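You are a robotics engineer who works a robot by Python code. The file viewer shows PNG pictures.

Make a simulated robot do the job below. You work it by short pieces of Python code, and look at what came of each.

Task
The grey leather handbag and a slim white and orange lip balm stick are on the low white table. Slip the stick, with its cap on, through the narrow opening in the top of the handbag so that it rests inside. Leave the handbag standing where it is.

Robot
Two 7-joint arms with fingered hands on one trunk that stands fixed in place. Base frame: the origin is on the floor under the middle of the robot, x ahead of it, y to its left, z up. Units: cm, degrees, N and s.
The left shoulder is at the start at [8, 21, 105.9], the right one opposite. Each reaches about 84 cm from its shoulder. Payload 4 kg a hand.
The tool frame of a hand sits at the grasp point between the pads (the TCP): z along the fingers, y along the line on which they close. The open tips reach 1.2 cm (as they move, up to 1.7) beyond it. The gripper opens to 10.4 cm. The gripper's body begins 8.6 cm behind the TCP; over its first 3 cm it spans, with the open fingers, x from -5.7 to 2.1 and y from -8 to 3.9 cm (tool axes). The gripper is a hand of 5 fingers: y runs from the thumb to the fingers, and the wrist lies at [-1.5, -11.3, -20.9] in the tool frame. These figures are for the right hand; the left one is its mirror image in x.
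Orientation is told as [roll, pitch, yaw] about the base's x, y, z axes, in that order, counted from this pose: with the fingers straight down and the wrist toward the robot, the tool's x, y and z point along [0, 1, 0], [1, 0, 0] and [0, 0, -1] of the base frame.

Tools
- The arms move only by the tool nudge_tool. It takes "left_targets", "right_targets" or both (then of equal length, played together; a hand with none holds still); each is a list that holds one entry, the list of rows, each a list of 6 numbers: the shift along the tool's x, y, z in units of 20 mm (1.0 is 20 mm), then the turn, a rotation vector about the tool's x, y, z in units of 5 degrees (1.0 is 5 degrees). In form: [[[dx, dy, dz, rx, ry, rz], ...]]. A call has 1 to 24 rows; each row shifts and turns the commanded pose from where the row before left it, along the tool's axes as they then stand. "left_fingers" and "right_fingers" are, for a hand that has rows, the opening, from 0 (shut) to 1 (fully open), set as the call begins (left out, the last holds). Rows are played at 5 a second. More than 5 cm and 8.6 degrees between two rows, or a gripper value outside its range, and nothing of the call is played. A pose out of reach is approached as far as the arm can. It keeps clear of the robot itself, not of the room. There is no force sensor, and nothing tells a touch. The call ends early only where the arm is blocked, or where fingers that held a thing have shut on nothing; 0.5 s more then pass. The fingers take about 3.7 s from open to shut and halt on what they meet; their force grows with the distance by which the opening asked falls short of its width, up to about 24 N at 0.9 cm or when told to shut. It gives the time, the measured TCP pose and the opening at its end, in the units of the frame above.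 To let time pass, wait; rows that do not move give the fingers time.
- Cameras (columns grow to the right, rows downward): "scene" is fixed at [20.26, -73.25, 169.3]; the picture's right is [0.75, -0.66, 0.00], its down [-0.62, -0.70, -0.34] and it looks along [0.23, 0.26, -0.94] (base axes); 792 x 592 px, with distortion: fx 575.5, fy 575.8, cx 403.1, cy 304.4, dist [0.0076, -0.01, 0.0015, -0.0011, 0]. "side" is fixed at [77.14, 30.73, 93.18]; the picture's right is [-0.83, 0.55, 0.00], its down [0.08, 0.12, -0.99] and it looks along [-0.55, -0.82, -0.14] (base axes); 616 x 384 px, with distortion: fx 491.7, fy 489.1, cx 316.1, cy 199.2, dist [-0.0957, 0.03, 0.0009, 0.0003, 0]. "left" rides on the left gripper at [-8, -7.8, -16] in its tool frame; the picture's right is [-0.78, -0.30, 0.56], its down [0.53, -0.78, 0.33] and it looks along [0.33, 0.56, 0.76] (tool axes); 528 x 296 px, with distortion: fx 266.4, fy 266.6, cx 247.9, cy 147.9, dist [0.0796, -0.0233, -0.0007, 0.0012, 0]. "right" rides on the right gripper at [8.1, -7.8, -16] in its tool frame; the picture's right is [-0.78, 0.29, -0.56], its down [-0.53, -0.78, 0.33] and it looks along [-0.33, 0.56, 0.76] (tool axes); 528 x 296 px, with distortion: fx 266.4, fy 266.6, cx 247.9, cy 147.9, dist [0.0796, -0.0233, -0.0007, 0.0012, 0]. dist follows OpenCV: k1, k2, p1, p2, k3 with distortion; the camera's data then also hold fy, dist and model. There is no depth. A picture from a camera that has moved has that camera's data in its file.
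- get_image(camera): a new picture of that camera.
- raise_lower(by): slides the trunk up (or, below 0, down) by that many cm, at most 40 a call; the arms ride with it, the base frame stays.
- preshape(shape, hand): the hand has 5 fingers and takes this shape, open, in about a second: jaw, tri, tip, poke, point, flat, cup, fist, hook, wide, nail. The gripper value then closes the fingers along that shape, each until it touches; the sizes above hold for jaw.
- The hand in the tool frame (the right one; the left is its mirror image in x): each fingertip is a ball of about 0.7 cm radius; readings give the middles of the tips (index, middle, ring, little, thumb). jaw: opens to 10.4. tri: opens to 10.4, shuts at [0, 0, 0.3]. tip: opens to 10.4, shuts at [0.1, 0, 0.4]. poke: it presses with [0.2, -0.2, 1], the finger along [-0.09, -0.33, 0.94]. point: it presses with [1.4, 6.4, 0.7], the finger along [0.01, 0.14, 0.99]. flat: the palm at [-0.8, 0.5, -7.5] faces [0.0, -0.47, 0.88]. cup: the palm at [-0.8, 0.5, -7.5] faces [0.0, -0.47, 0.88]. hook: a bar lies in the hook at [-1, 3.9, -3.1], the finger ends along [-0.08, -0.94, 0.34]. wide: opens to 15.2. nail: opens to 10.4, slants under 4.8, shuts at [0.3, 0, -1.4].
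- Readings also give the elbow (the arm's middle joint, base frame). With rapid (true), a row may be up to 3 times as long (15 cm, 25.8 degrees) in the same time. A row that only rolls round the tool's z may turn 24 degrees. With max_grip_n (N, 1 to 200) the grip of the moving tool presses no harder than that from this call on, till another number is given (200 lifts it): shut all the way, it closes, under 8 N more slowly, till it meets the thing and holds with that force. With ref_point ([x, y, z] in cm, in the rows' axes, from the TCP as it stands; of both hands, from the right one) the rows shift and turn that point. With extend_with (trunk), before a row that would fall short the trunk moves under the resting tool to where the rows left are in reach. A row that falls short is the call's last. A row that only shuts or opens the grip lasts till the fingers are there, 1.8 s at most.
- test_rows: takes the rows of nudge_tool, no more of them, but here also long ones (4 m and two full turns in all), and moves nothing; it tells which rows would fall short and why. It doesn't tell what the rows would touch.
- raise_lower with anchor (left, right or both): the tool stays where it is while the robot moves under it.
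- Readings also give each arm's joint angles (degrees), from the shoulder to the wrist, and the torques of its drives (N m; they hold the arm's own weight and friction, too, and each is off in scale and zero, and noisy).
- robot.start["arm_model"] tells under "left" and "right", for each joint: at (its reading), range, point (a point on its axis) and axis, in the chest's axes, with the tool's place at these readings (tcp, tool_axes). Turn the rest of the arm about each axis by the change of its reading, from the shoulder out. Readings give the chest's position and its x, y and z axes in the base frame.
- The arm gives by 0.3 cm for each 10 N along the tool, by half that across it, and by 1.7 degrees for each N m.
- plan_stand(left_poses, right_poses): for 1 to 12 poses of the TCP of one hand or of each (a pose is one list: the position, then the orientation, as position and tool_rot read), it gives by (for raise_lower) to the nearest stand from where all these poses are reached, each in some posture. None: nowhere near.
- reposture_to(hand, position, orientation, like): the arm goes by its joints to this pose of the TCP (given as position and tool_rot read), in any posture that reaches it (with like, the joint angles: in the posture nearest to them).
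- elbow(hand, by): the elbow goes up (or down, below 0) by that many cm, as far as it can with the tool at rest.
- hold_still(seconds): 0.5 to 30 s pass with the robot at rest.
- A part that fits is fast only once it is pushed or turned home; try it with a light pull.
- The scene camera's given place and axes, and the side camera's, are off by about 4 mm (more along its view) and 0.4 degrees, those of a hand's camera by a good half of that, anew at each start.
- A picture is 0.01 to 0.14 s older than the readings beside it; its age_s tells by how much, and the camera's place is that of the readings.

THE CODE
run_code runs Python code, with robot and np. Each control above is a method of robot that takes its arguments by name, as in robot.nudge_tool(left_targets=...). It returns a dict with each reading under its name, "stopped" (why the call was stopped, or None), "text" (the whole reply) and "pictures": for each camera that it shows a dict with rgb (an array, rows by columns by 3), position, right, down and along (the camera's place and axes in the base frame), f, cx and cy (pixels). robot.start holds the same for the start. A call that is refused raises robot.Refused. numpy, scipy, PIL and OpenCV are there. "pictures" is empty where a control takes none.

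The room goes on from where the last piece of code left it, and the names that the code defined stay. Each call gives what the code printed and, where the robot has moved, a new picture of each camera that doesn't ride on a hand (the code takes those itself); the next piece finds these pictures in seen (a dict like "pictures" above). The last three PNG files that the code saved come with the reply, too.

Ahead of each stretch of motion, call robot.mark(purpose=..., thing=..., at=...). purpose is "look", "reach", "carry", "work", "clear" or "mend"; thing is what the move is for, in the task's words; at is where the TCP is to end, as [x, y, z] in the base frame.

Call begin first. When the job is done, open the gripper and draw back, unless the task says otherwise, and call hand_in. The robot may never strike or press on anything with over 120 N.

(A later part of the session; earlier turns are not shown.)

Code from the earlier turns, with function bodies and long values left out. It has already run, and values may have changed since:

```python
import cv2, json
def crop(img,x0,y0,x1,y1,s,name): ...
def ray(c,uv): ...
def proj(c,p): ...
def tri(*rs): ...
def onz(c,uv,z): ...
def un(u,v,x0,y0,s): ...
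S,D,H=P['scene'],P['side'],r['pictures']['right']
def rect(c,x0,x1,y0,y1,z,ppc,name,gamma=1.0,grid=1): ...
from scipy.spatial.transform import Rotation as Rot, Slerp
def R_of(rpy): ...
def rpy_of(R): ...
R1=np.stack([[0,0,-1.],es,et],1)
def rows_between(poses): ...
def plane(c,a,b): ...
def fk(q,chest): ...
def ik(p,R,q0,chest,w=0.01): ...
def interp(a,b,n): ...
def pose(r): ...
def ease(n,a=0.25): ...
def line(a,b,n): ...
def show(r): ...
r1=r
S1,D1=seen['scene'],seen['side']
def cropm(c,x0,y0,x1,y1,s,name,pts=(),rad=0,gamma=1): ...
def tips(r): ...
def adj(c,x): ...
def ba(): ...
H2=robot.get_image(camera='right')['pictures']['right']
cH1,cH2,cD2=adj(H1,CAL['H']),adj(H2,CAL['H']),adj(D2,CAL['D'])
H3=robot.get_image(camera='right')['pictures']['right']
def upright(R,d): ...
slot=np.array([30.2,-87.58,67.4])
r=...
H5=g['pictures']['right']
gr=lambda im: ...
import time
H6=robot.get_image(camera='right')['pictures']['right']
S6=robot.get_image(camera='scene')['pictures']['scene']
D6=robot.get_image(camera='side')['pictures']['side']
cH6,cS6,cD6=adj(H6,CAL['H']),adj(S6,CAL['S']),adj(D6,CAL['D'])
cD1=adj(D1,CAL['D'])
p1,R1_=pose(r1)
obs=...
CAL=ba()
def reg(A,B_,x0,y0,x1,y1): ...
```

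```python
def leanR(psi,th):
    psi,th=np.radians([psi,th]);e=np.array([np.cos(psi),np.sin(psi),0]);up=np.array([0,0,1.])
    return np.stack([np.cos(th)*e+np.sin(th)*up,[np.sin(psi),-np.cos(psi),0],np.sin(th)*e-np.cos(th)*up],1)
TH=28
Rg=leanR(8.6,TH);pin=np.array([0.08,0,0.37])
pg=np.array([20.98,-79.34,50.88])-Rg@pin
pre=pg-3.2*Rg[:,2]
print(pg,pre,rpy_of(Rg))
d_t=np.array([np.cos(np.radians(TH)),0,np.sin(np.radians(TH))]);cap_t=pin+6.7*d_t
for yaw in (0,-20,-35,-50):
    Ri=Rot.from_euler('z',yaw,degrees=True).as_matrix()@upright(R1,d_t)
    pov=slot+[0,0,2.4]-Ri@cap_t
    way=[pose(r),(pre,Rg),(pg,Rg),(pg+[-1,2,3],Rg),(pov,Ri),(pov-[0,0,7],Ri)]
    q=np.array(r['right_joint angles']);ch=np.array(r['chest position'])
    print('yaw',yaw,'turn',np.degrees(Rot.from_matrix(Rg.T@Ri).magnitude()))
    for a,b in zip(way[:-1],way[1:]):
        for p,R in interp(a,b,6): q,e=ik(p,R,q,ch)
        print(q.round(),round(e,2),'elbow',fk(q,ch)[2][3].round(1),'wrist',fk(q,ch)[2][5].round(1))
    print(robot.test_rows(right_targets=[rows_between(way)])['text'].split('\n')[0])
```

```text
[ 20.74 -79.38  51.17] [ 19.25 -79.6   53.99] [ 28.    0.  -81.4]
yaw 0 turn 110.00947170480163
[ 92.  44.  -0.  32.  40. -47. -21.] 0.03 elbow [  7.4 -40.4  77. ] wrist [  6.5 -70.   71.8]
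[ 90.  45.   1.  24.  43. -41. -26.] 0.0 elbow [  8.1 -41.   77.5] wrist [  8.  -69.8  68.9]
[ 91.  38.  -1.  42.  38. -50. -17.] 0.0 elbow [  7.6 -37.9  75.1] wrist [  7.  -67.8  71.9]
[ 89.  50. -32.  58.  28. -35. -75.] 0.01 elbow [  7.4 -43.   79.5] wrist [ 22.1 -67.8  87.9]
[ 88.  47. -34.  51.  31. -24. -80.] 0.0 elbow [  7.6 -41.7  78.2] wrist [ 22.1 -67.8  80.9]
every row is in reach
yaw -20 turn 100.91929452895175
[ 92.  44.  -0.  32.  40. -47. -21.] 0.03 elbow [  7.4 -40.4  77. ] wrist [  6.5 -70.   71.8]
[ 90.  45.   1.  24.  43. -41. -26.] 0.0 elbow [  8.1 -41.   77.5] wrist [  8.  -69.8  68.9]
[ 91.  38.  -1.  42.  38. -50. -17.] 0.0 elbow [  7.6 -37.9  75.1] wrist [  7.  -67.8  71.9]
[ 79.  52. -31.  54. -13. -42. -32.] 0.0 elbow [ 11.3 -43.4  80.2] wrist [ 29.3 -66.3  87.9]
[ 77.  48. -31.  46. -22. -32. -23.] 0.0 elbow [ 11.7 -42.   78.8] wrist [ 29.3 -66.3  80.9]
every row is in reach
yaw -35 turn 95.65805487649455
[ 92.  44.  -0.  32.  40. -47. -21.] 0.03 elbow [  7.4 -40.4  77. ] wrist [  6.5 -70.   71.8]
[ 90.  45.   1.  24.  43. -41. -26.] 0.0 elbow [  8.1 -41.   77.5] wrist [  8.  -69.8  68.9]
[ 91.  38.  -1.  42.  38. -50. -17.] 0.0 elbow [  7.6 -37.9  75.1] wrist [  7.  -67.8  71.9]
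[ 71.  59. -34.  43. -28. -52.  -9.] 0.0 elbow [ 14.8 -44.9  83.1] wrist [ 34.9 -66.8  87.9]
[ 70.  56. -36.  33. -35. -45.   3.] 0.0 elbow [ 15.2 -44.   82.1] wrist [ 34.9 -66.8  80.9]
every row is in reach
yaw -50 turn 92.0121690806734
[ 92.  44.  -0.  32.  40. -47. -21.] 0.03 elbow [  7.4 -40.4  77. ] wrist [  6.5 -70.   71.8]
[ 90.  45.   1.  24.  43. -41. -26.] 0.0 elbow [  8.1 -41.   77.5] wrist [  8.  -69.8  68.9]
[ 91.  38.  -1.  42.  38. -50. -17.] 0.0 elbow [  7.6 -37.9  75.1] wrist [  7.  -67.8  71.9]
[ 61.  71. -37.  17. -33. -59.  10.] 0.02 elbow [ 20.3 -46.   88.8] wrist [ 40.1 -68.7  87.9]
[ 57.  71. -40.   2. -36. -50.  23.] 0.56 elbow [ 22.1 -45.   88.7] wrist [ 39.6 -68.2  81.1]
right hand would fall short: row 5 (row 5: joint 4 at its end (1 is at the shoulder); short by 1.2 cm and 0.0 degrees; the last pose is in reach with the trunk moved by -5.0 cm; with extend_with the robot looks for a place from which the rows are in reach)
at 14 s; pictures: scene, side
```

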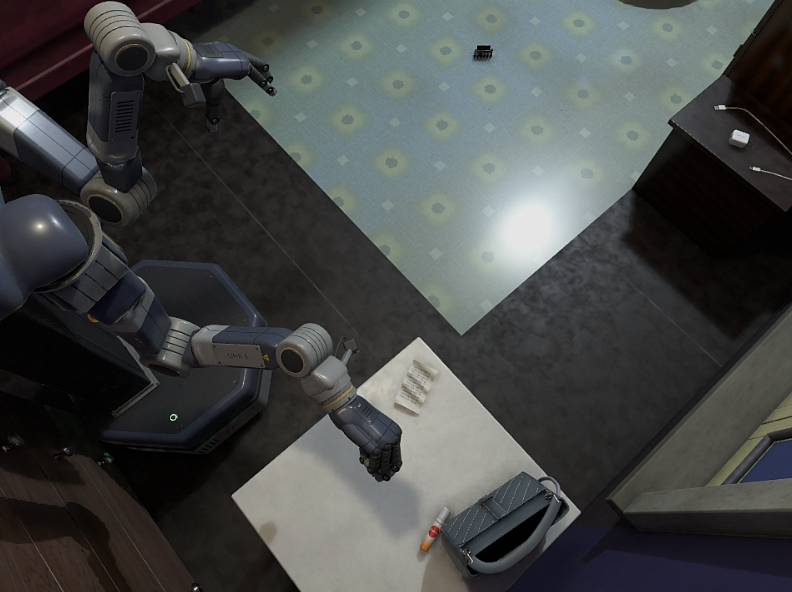

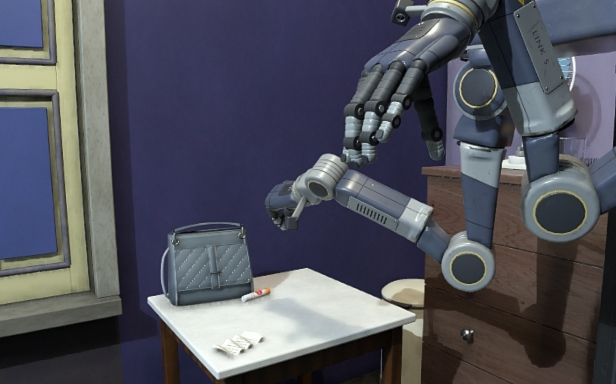

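```python
def bez(C,Ra,Rb,n,a=0.25,rs=lambda s:s):
    sl=Slerp([0,1],Rot.from_matrix([Ra,Rb]));out=[(C[0],Ra)]
    for s in ease(n,a):
        s=min(s,1)
        out.append(((1-s)**3*C[0]+3*s*(1-s)**2*C[1]+3*s*s*(1-s)*C[2]+s**3*C[3],sl(min(1,max(0,rs(s)))).as_matrix()))
    return out
robot.mark(purpose='mend',thing='lip balm stick',at=[float(x) for x in pg])
r=robot.preshape(shape='tip',hand='right');show(r)
pa,Ra=pose(r)
path=bez([pa,pa+[-3,-5,-5],pre-6*Rg[:,2]+[0,1,0],pre],Ra,Rg,15)
t=robot.test_rows(right_targets=[rows_between(path+[(pg,Rg)])])['text'];print(t)
if 'every row is in reach' in t:
    r=robot.nudge_tool(right_targets=[rows_between(path)],right_fingers=0.33);show(r);r7=r
    def grab():
        return [adj(robot.get_image(camera=c)['pictures'][c],CAL[k]) for c,k in (('right','H'),('scene','S'),('side','D'))]
    H7,S7,D7=grab()
    T7=[tips(r)[i] for i in (0,4)]
    cropm(H7,60,0,400,296,3,'a.png',T7,.7,gamma=.8)
    cropm(D7,220,235,310,315,11,'b.png',T7,.7,gamma=.8)
    rect(H7,14,30,-87,-73,50.98,65,'c.png',.8)
```

```text
stopped None clock 15.4
right_position [21.61, -65.42, 71.69]
right_tool_rot [-43.1, -15.6, -57.3]
right_finger_gap 9.77
right_fingertips [[0.12, 5.72, 0.29], [-1.0, -0.41, -4.56], [-2.5, -0.8, -5.52], [-3.65, -0.8, -6.32], [-0.01, -5.59, 0.3]]
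right_joint angles [78.9, 10.3, -25.6, 105.4, -38.8, -63.2, -2.6]
right_joint torques [-0.83, 6.9, 0.03, 6.08, -0.76, 0.84, 0.31]
right_elbow [7.8, -24.83, 69.88]
chest position [0.13, -0.19, 99.89]
every row is in reach
right fingertips at the last pose, as now bent (base frame): [[21.8, -85.0, 50.9], [17.7, -79.5, 54.7], [15.8, -79.5, 54.9], [14.6, -79.5, 54.9], [19.9, -73.6, 50.9]]
stopped None clock 18.8
right_position [19.29, -79.62, 53.76]
right_tool_rot [27.7, -0.1, -81.2]
right_finger_gap 3.22
right_fingertips [[-0.02, 2.38, 0.42], [-1.0, -0.37, -4.7], [-2.45, -0.67, -5.48], [-3.64, -0.82, -6.07], [-0.02, -2.49, 0.28]]
right_joint angles [91.8, 43.7, -0.2, 33.1, 40.2, -47.6, -21.1]
right_joint torques [-0.47, 14.37, 0.42, 6.43, 0.61, 0.33, 0.3]
right_elbow [7.39, -40.32, 76.61]
chest position [0.03, -0.21, 99.88]
at 19 s; pictures: scene, side, a.png, b.png, c.png
```

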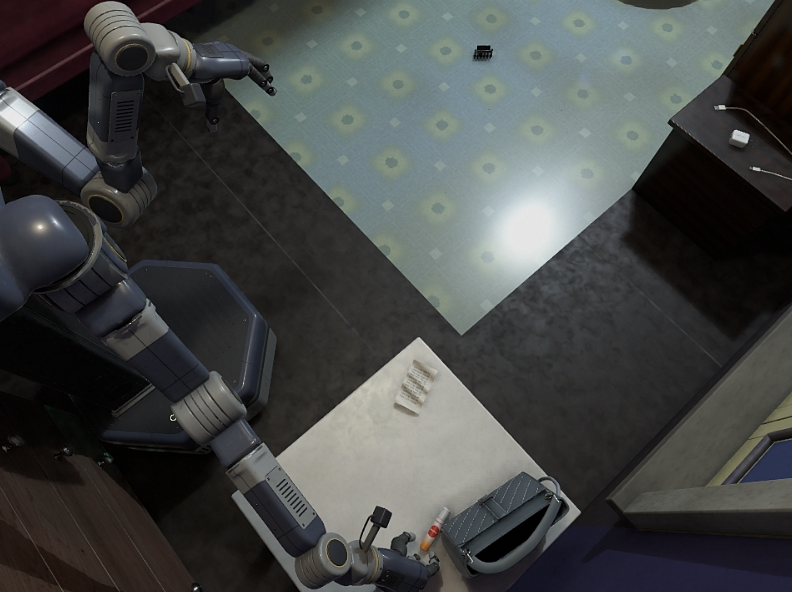

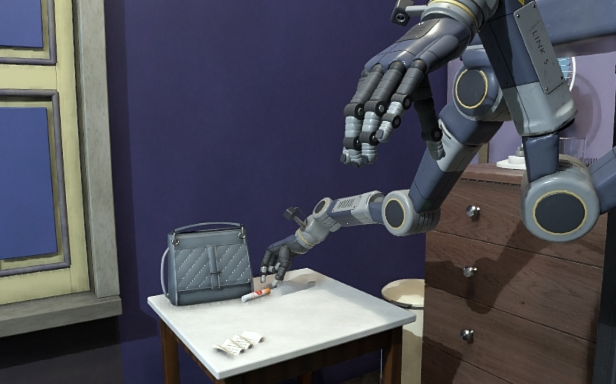

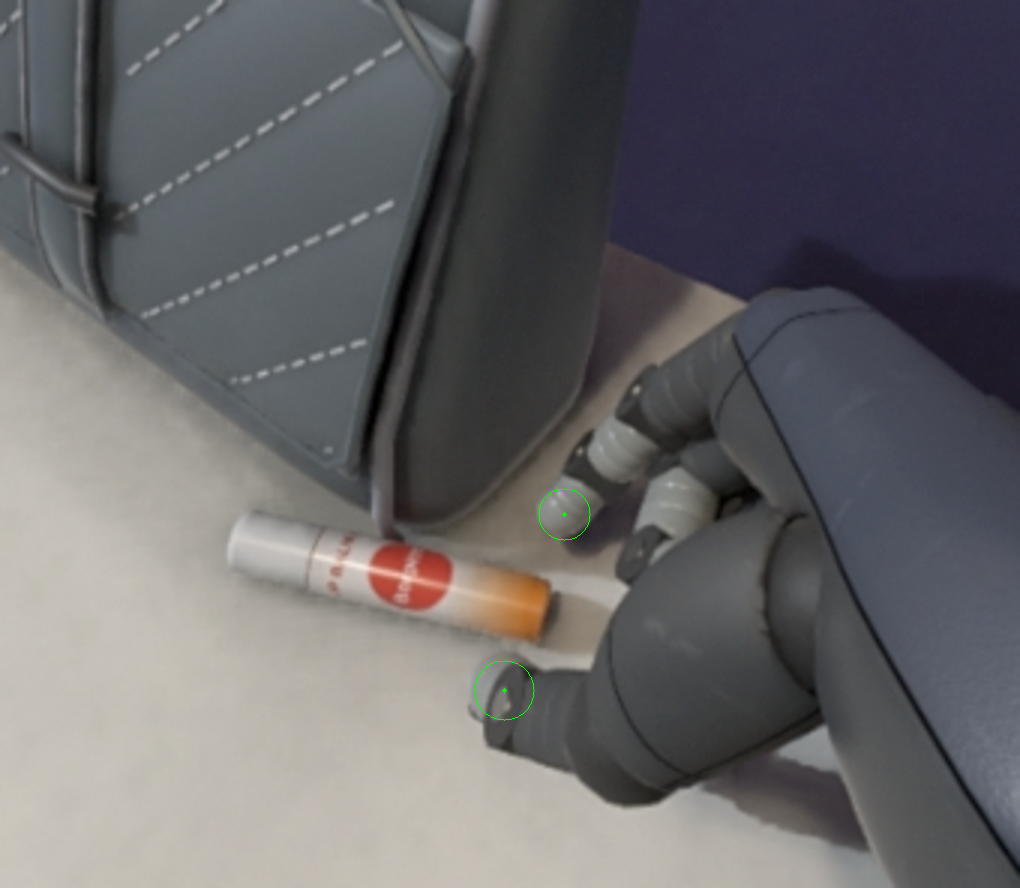

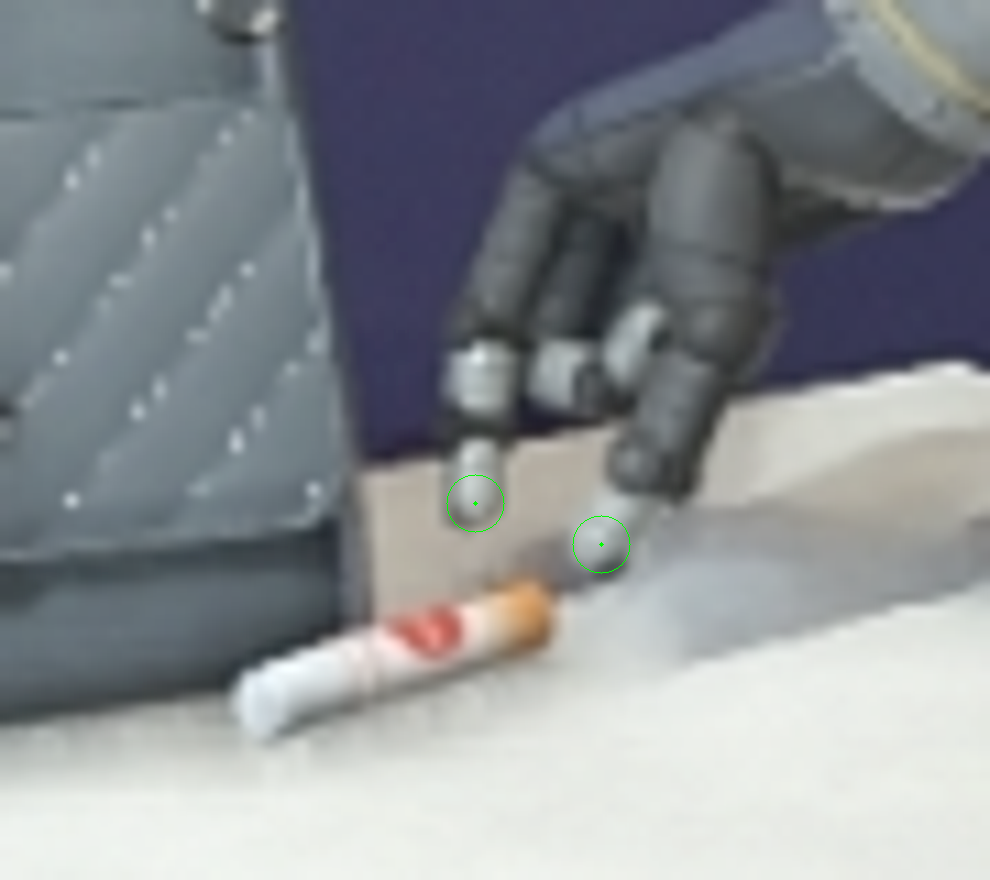

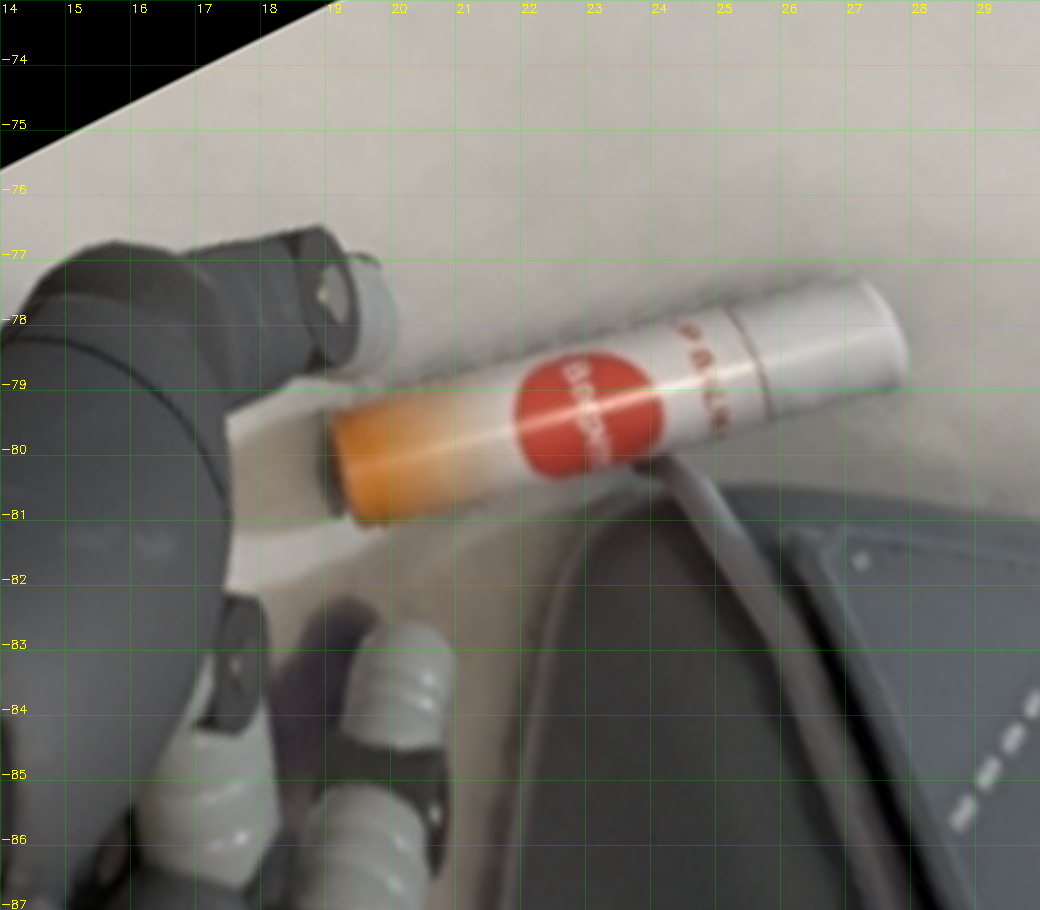

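```python
pin=np.array([0,0,0.35])
pg=np.array([21.14,-79.45,50.86])-Rg@pin
robot.mark(purpose='mend',thing='lip balm stick',at=[float(x) for x in pg])
r=robot.nudge_tool(right_targets=[rows_between(line(pose(r),(pg,Rg),5))]);show(r);r8=r
print(pg,[tips(r)[i] for i in (0,4)])
H8,S8,D8=grab()
T8=[tips(r)[i] for i in (0,4)]
cropm(H8,90,90,330,270,5,'a.png',T8,.7,gamma=.8)
cropm(D8,230,265,290,315,16,'b.png',T8,.7,gamma=.8)
rect(S8,14,30,-87,-73,50.98,65,'c.png',.7)
```

```text
stopped None clock 20.3
right_position [21.09, -79.54, 51.26]
right_tool_rot [28.0, 0.0, -81.6]
right_finger_gap 3.22
right_fingertips [[-0.02, 2.38, 0.42], [-1.0, -0.37, -4.7], [-2.45, -0.67, -5.48], [-3.64, -0.82, -6.07], [-0.02, -2.49, 0.28]]
right_joint angles [89.5, 45.1, 1.0, 25.7, 42.7, -42.1, -24.5]
right_joint torques [-0.78, 13.84, -0.11, 6.51, 0.41, 0.25, 0.29]
right_elbow [8.15, -40.8, 77.34]
chest position [0.03, -0.21, 99.88]
[ 20.98 -79.47  51.17] [array([ 21.62, -81.87,  50.88]), array([ 20.84, -77.06,  51.  ])]
at 20 s; pictures: scene, side, a.png, b.png, c.png
```

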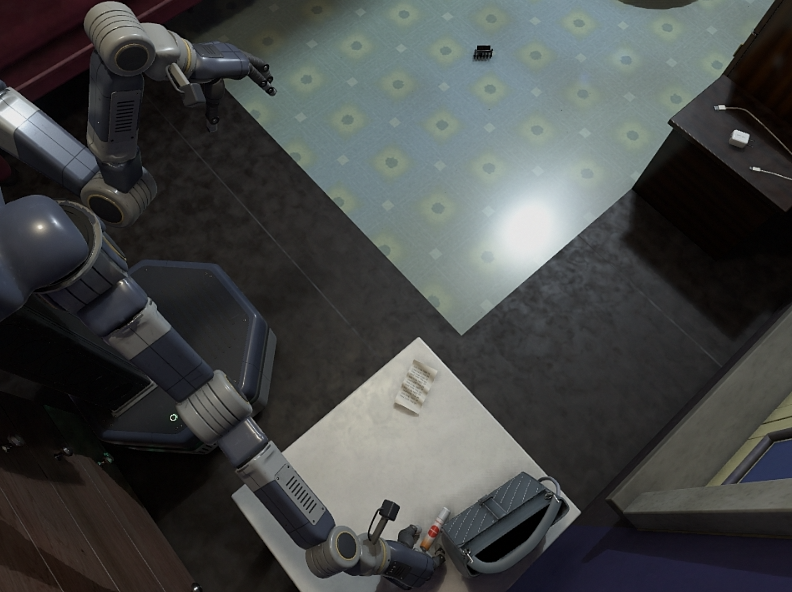

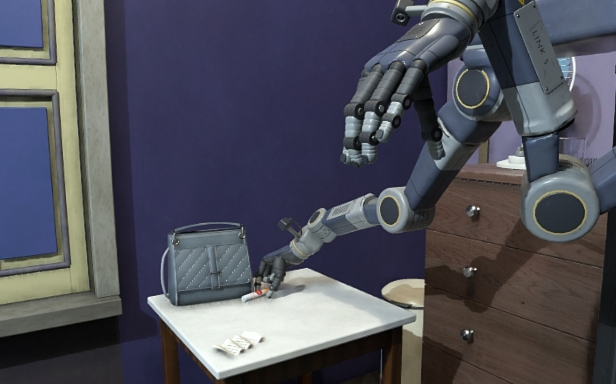

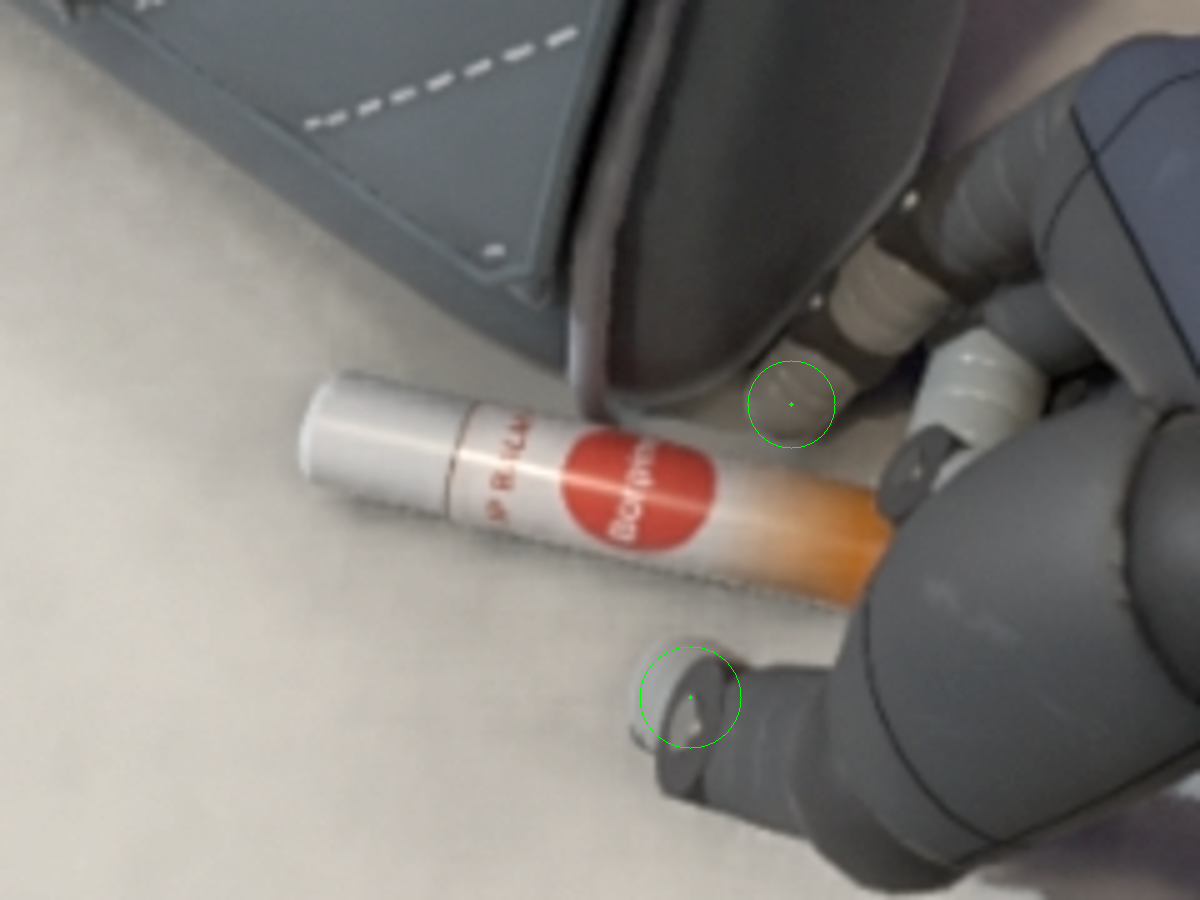

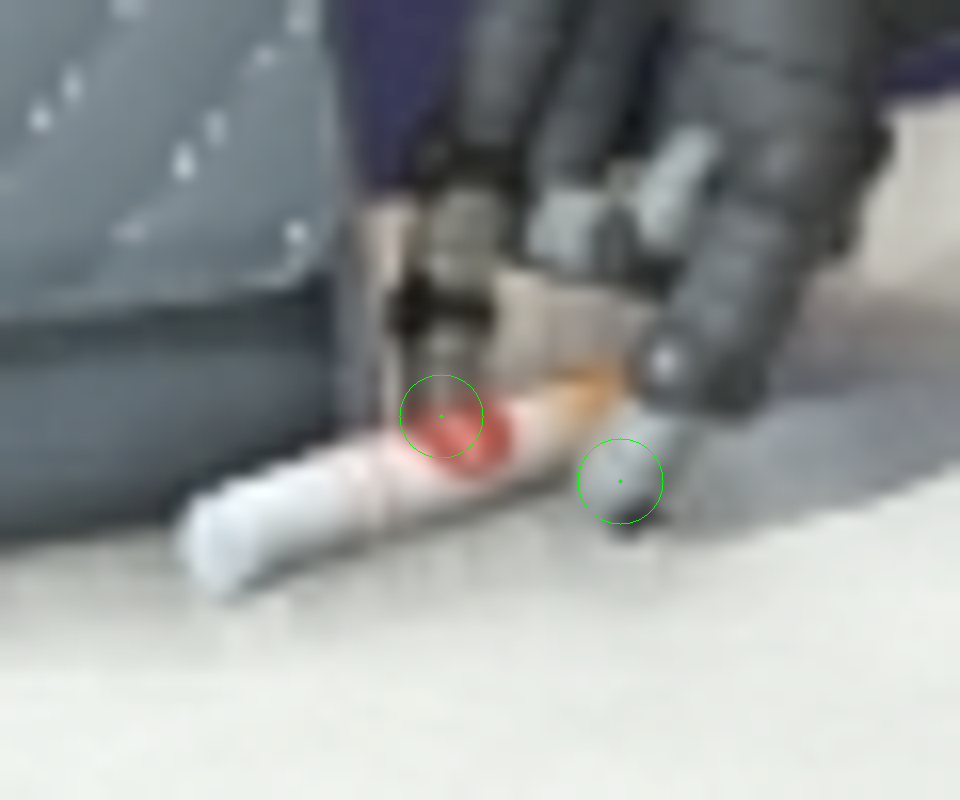

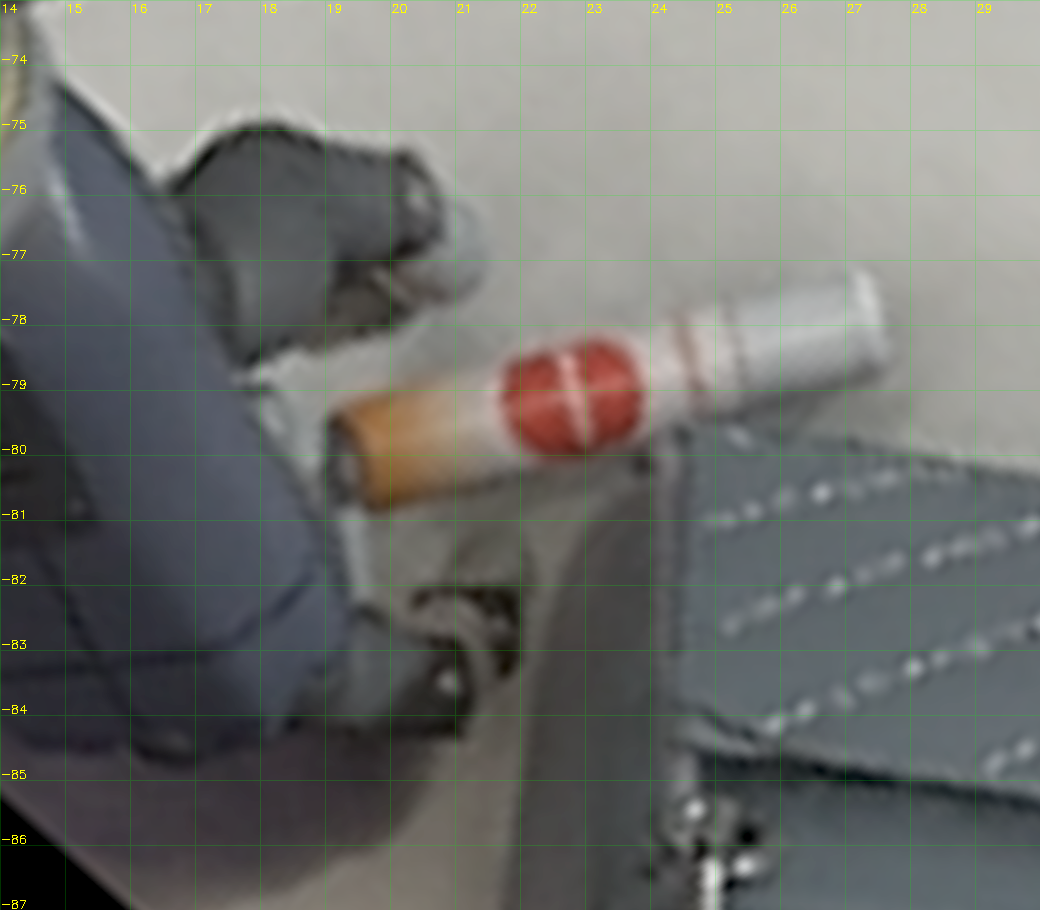

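```python
r=robot.nudge_tool(right_targets=[[[0,0,0,0,0,0]]],right_fingers=0,max_grip_n=3.5);show(r);r9=r
H9,S9,D9=grab()
T9=[tips(r)[i] for i in (0,4)]
cropm(H9,90,90,330,270,5,'a.png',T9,.7,gamma=.8)
cropm(D9,230,265,290,315,16,'b.png',T9,.7,gamma=.8)
rect(S9,14,30,-87,-73,50.98,65,'c.png',.7)
```

```text
stopped None clock 21.8
right_position [21.06, -79.53, 51.26]
right_tool_rot [28.0, 0.0, -81.6]
right_finger_gap 1.06
right_fingertips [[0.12, 1.31, 0.44], [-0.91, -0.39, -5.24], [-2.53, -0.69, -6.02], [-3.55, -0.76, -6.6], [0.01, -1.62, 0.32]]
right_joint angles [89.6, 45.1, 1.0, 25.8, 42.7, -42.2, -24.4]
right_joint torques [-0.94, 14.34, 0.14, 6.25, 0.5, 0.31, 0.24]
right_elbow [8.15, -40.8, 77.34]
chest position [0.03, -0.21, 99.88]
at 22 s; pictures: scene, side, a.png, b.png, c.png
```

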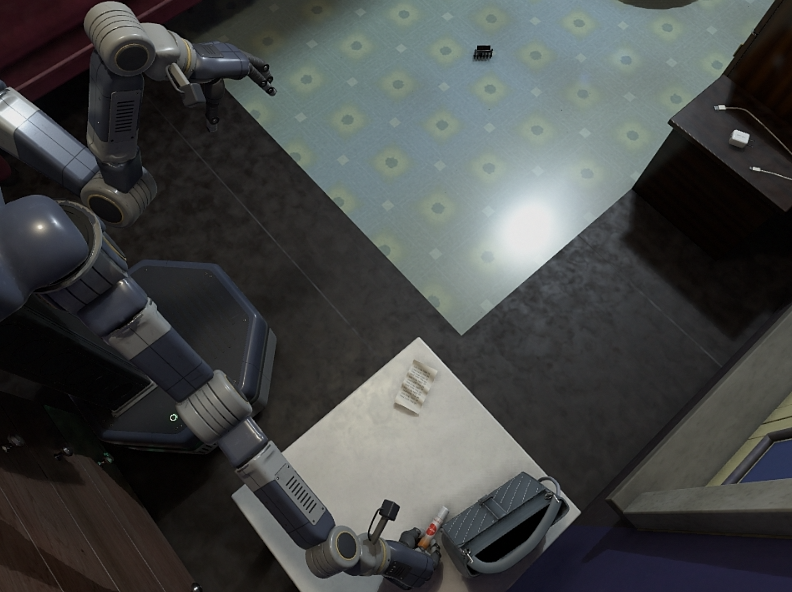

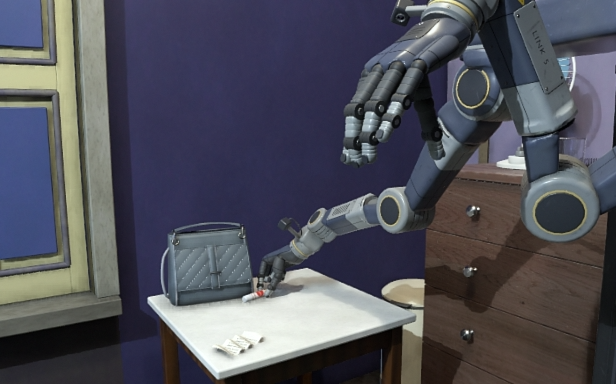

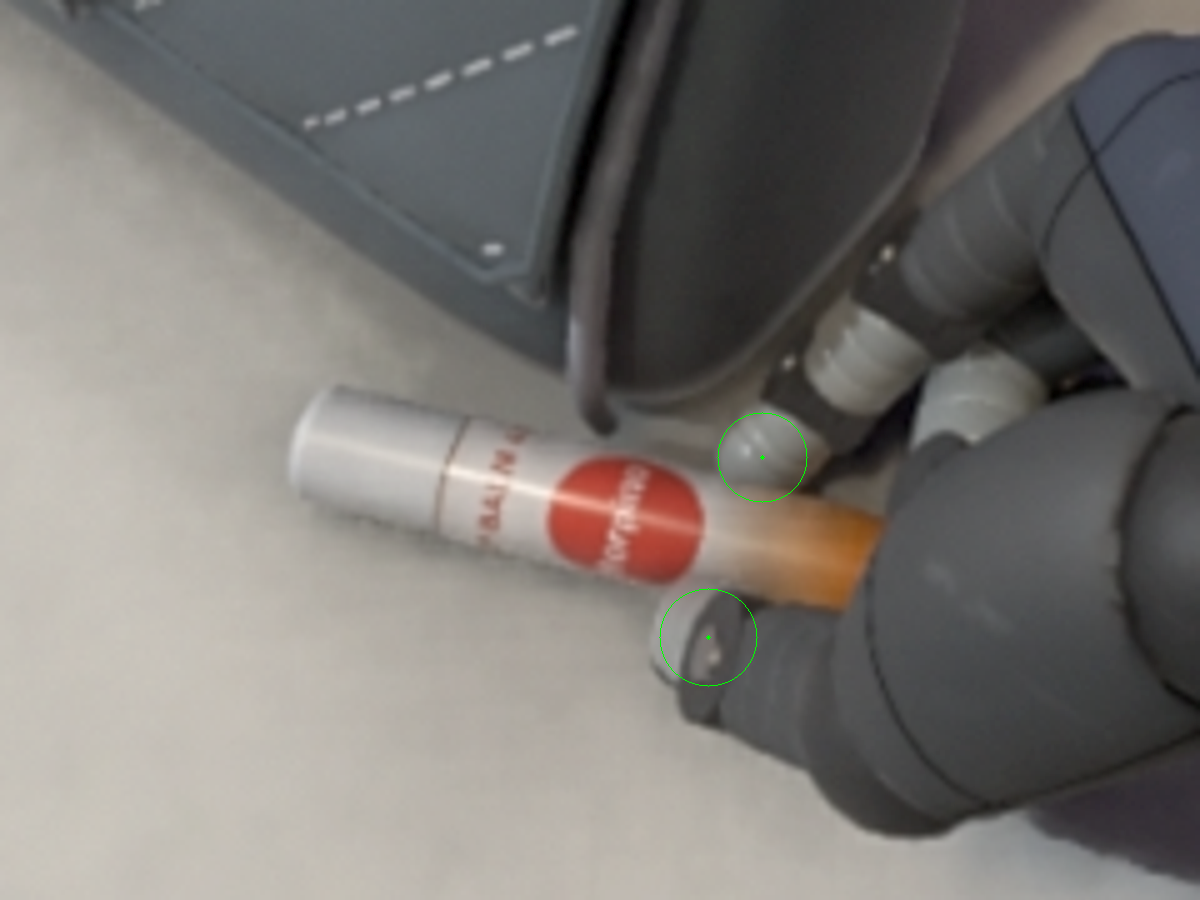

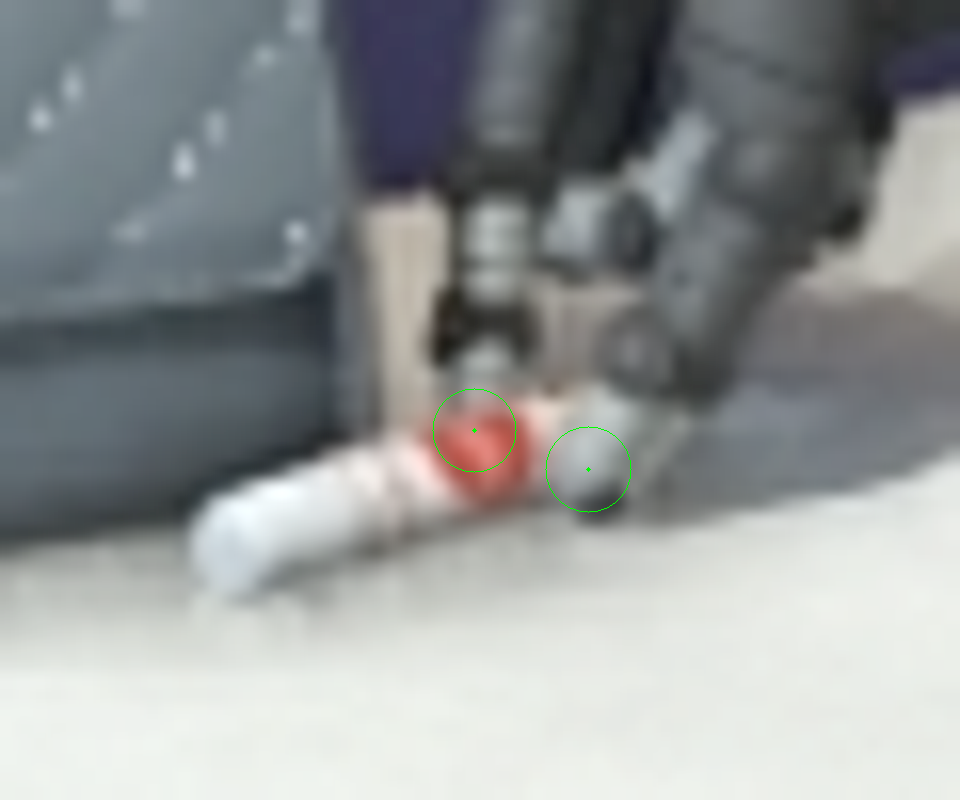

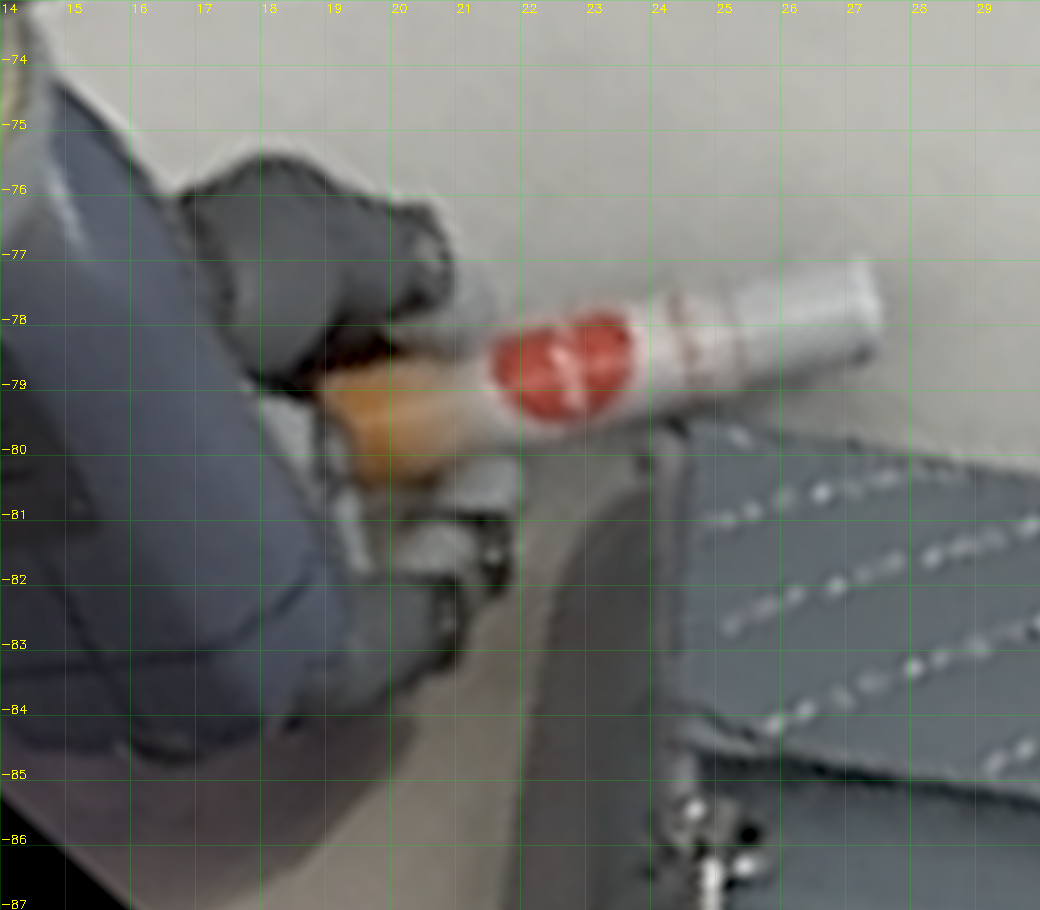

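```python
robot.mark(purpose='carry',thing='lip balm stick',at=[30.3,-87.3,76.6])
pa,Ra=pose(r)
r=robot.nudge_tool(right_targets=[rows_between(bez([pa,pa+[0,0.3,1],pa+[-.1,1.8,1.6],pa+[-.1,3,2.2]],Ra,Ra,6))]);show(r);r10=r
H10,S10,D10=grab()
def marks(A,B_): return reg(A['rgb'],B_['rgb'],194,176,236,210),reg(A['rgb'],B_['rgb'],170,168,198,204)
try: print('shift',marks(H9,H10))
except Exception as e: print(e)
T10=[tips(r)[i] for i in (0,4)]
cropm(H10,90,90,330,270,5,'a.png',T10,.7,gamma=.8)
cropm(D10,230,265,290,315,16,'b.png',T10,.7,gamma=.8)
rect(S10,14,30,-84,-70,53.2,65,'c.png',.7)
```

```text
stopped None clock 23.4
right_position [20.77, -76.38, 53.46]
right_tool_rot [28.0, 0.0, -81.6]
right_finger_gap 1.05
right_fingertips [[0.19, 1.15, 0.45], [-0.93, -0.41, -5.42], [-2.52, -0.59, -6.14], [-3.53, -0.58, -6.77], [0.01, -1.62, 0.32]]
right_joint angles [91.4, 35.7, -3.2, 45.1, 38.6, -49.2, -14.6]
right_joint torques [-0.62, 12.7, 0.26, 6.7, 0.49, 0.4, 0.27]
right_elbow [7.42, -36.58, 74.31]
chest position [0.03, -0.2, 99.83]
shift (array([-0.49,  0.44], dtype=float32), array([-0.22,  0.17], dtype=float32))
at 23 s; pictures: scene, side, a.png, b.png, c.png
```

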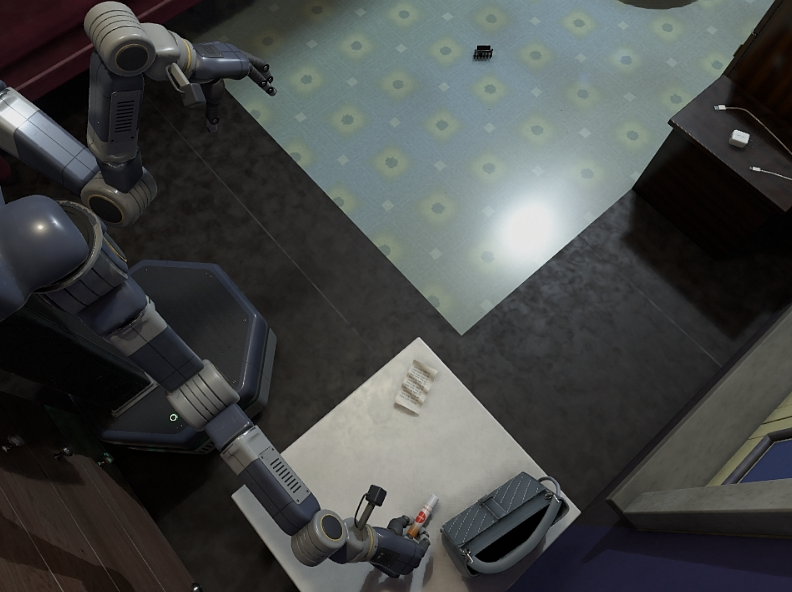

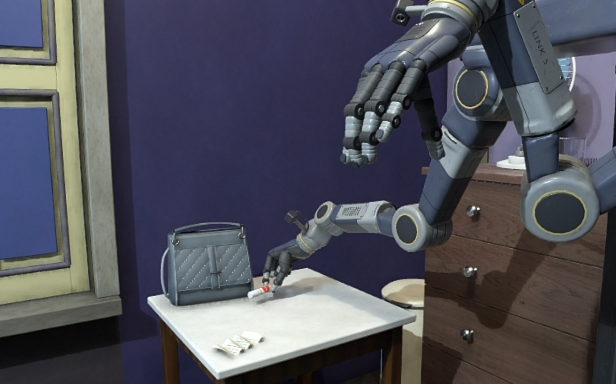

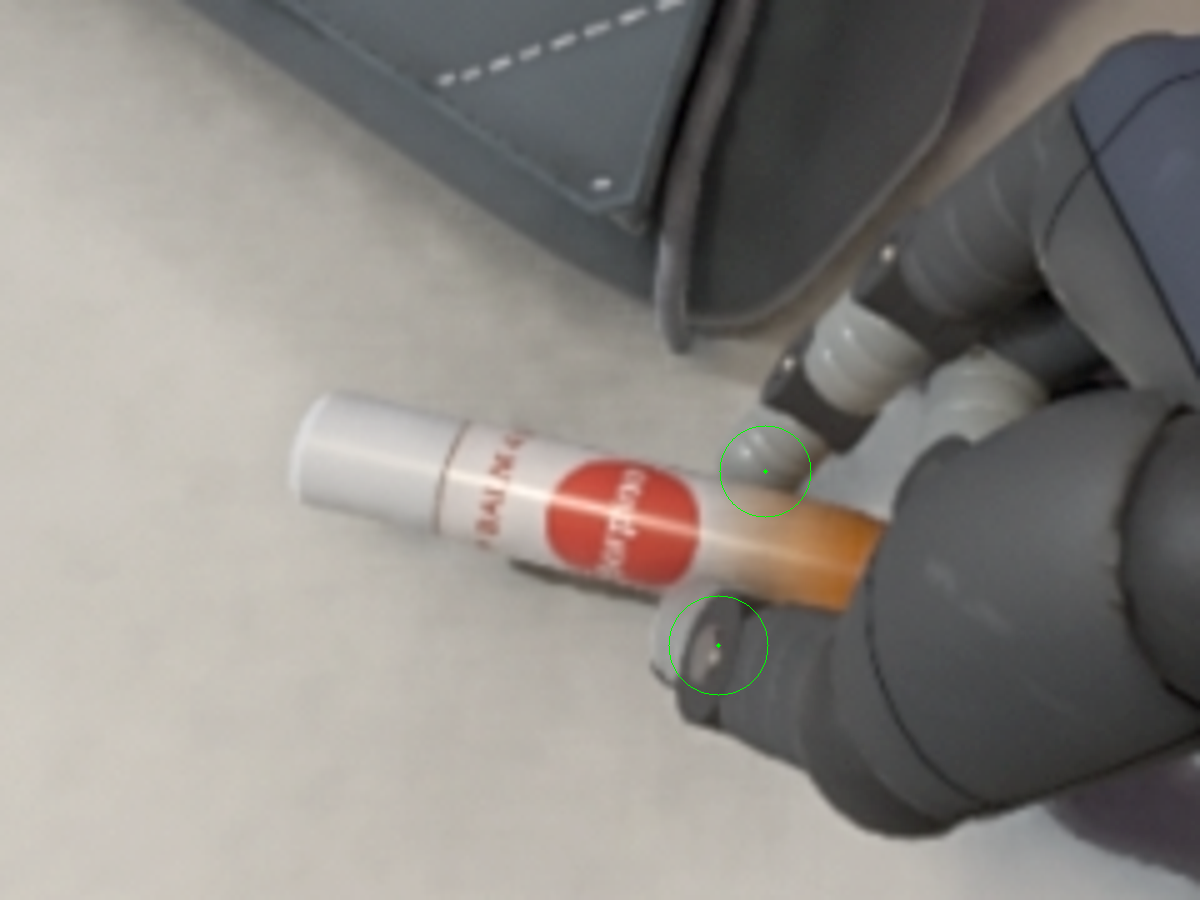

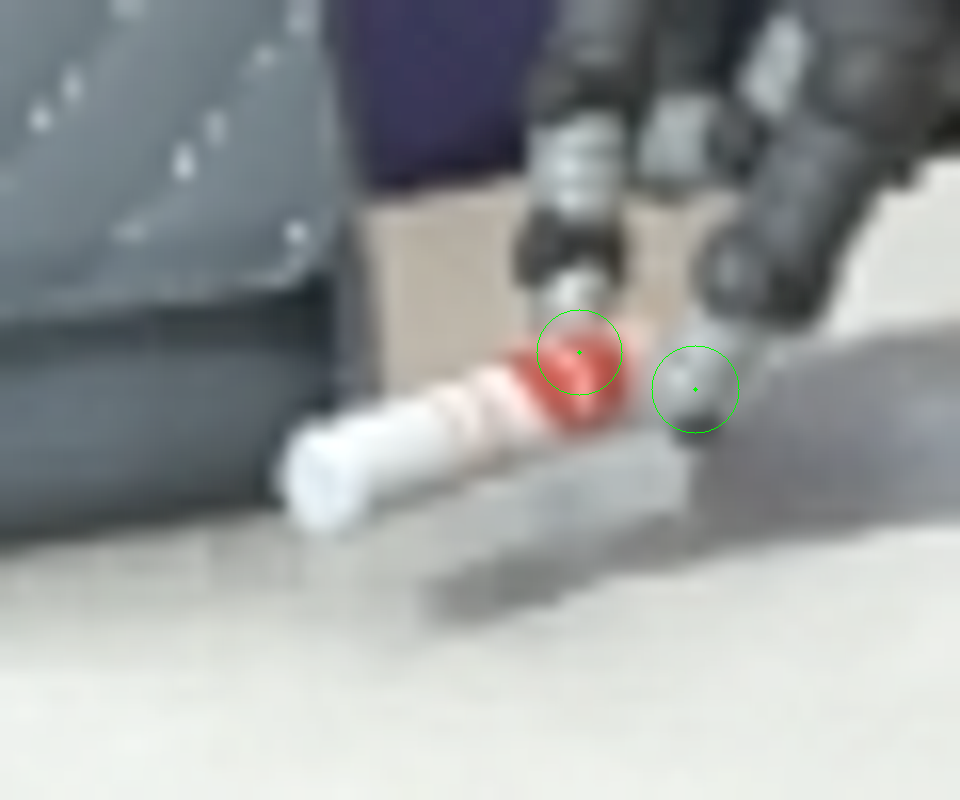

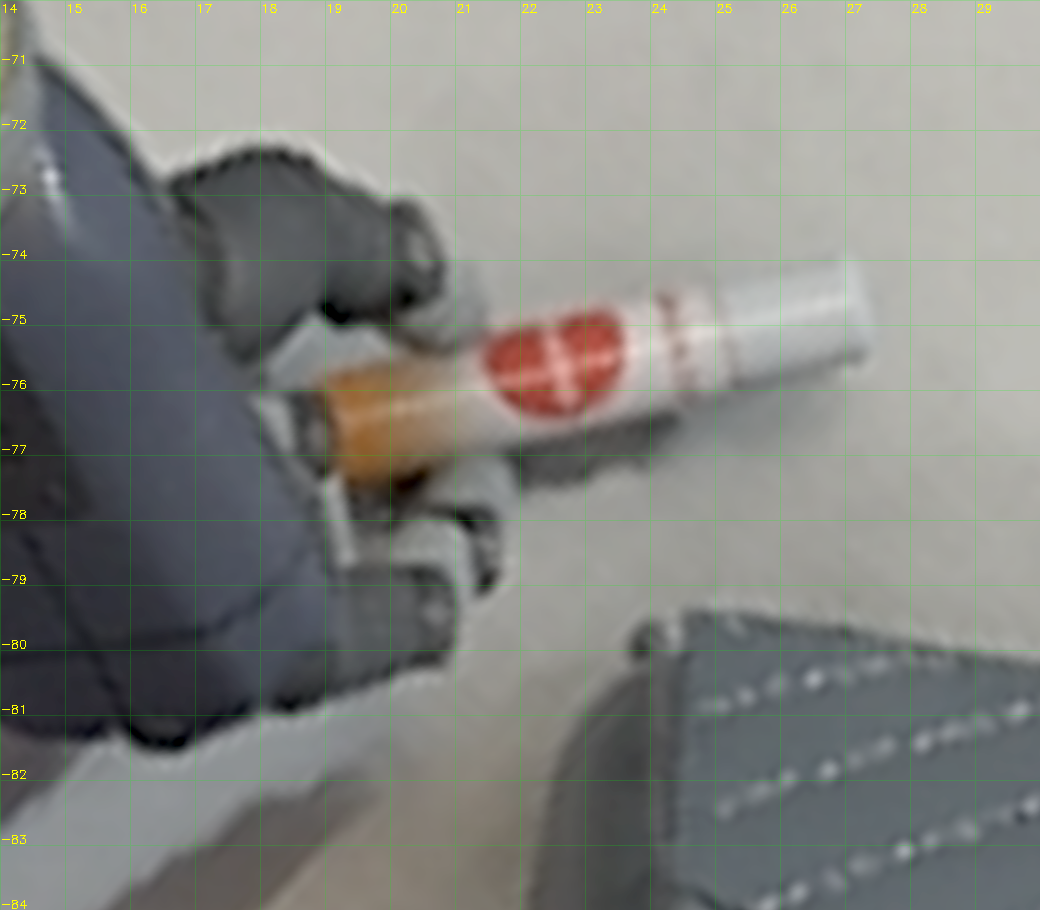

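```python
r=robot.hold_still(seconds=2.5);show(r);r11=r
H11,S11,D11=grab()
print('shift',marks(H10,H11))
def regg(A,B_,x0,y0,x1,y1):
    W=np.eye(2,3,dtype=np.float32)
    _,W=cv2.findTransformECC(gr(A['rgb'])[y0:y1,x0:x1].copy(),gr(B_['rgb'])[y0:y1,x0:x1].copy(),W,cv2.MOTION_TRANSLATION)
    return W[:,2]
print('index',regg(H10,H11,236,150,276,184),'thumb',regg(H10,H11,216,208,250,240),'cap',regg(H10,H11,140,162,172,198))
cropm(H11,90,90,330,270,5,'a.png',gamma=.8)
p11,R11=pose(r)
cw=tri(ray(H11,un(316,448,90,90,5)),ray(D11,un(322,485,230,265,16)),ray(S11,proj(S11,[27.2,-74.75,53.2])[0]));print(cw,R11.T@(cw[0]-p11))
```

```text
stopped None clock 25.9
right_position [20.78, -76.39, 53.47]
right_tool_rot [28.0, 0.0, -81.6]
right_finger_gap 1.05
right_fingertips [[0.19, 1.15, 0.45], [-0.93, -0.41, -5.42], [-2.52, -0.59, -6.14], [-3.53, -0.58, -6.77], [0.01, -1.62, 0.32]]
right_joint angles [91.4, 35.7, -3.1, 45.0, 38.6, -49.2, -14.6]
right_joint torques [-0.82, 12.99, 0.24, 6.61, 0.53, 0.49, 0.25]
right_elbow [7.42, -36.58, 74.31]
chest position [0.03, -0.2, 99.83]
shift (array([-0.02, -0.02], dtype=float32), array([-0.05, -0.04], dtype=float32))
index [0.   0.03] thumb [-0.   -0.01] cap [0.03 0.02]
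(array([ 27.26, -74.71,  52.89]), [np.float64(0.07273462669323037), np.float64(0.034132141267418564), np.float64(0.06186028786282917)]) [ 5.6  -0.72  3.64]
at 26 s; pictures: scene, side, a.png
```

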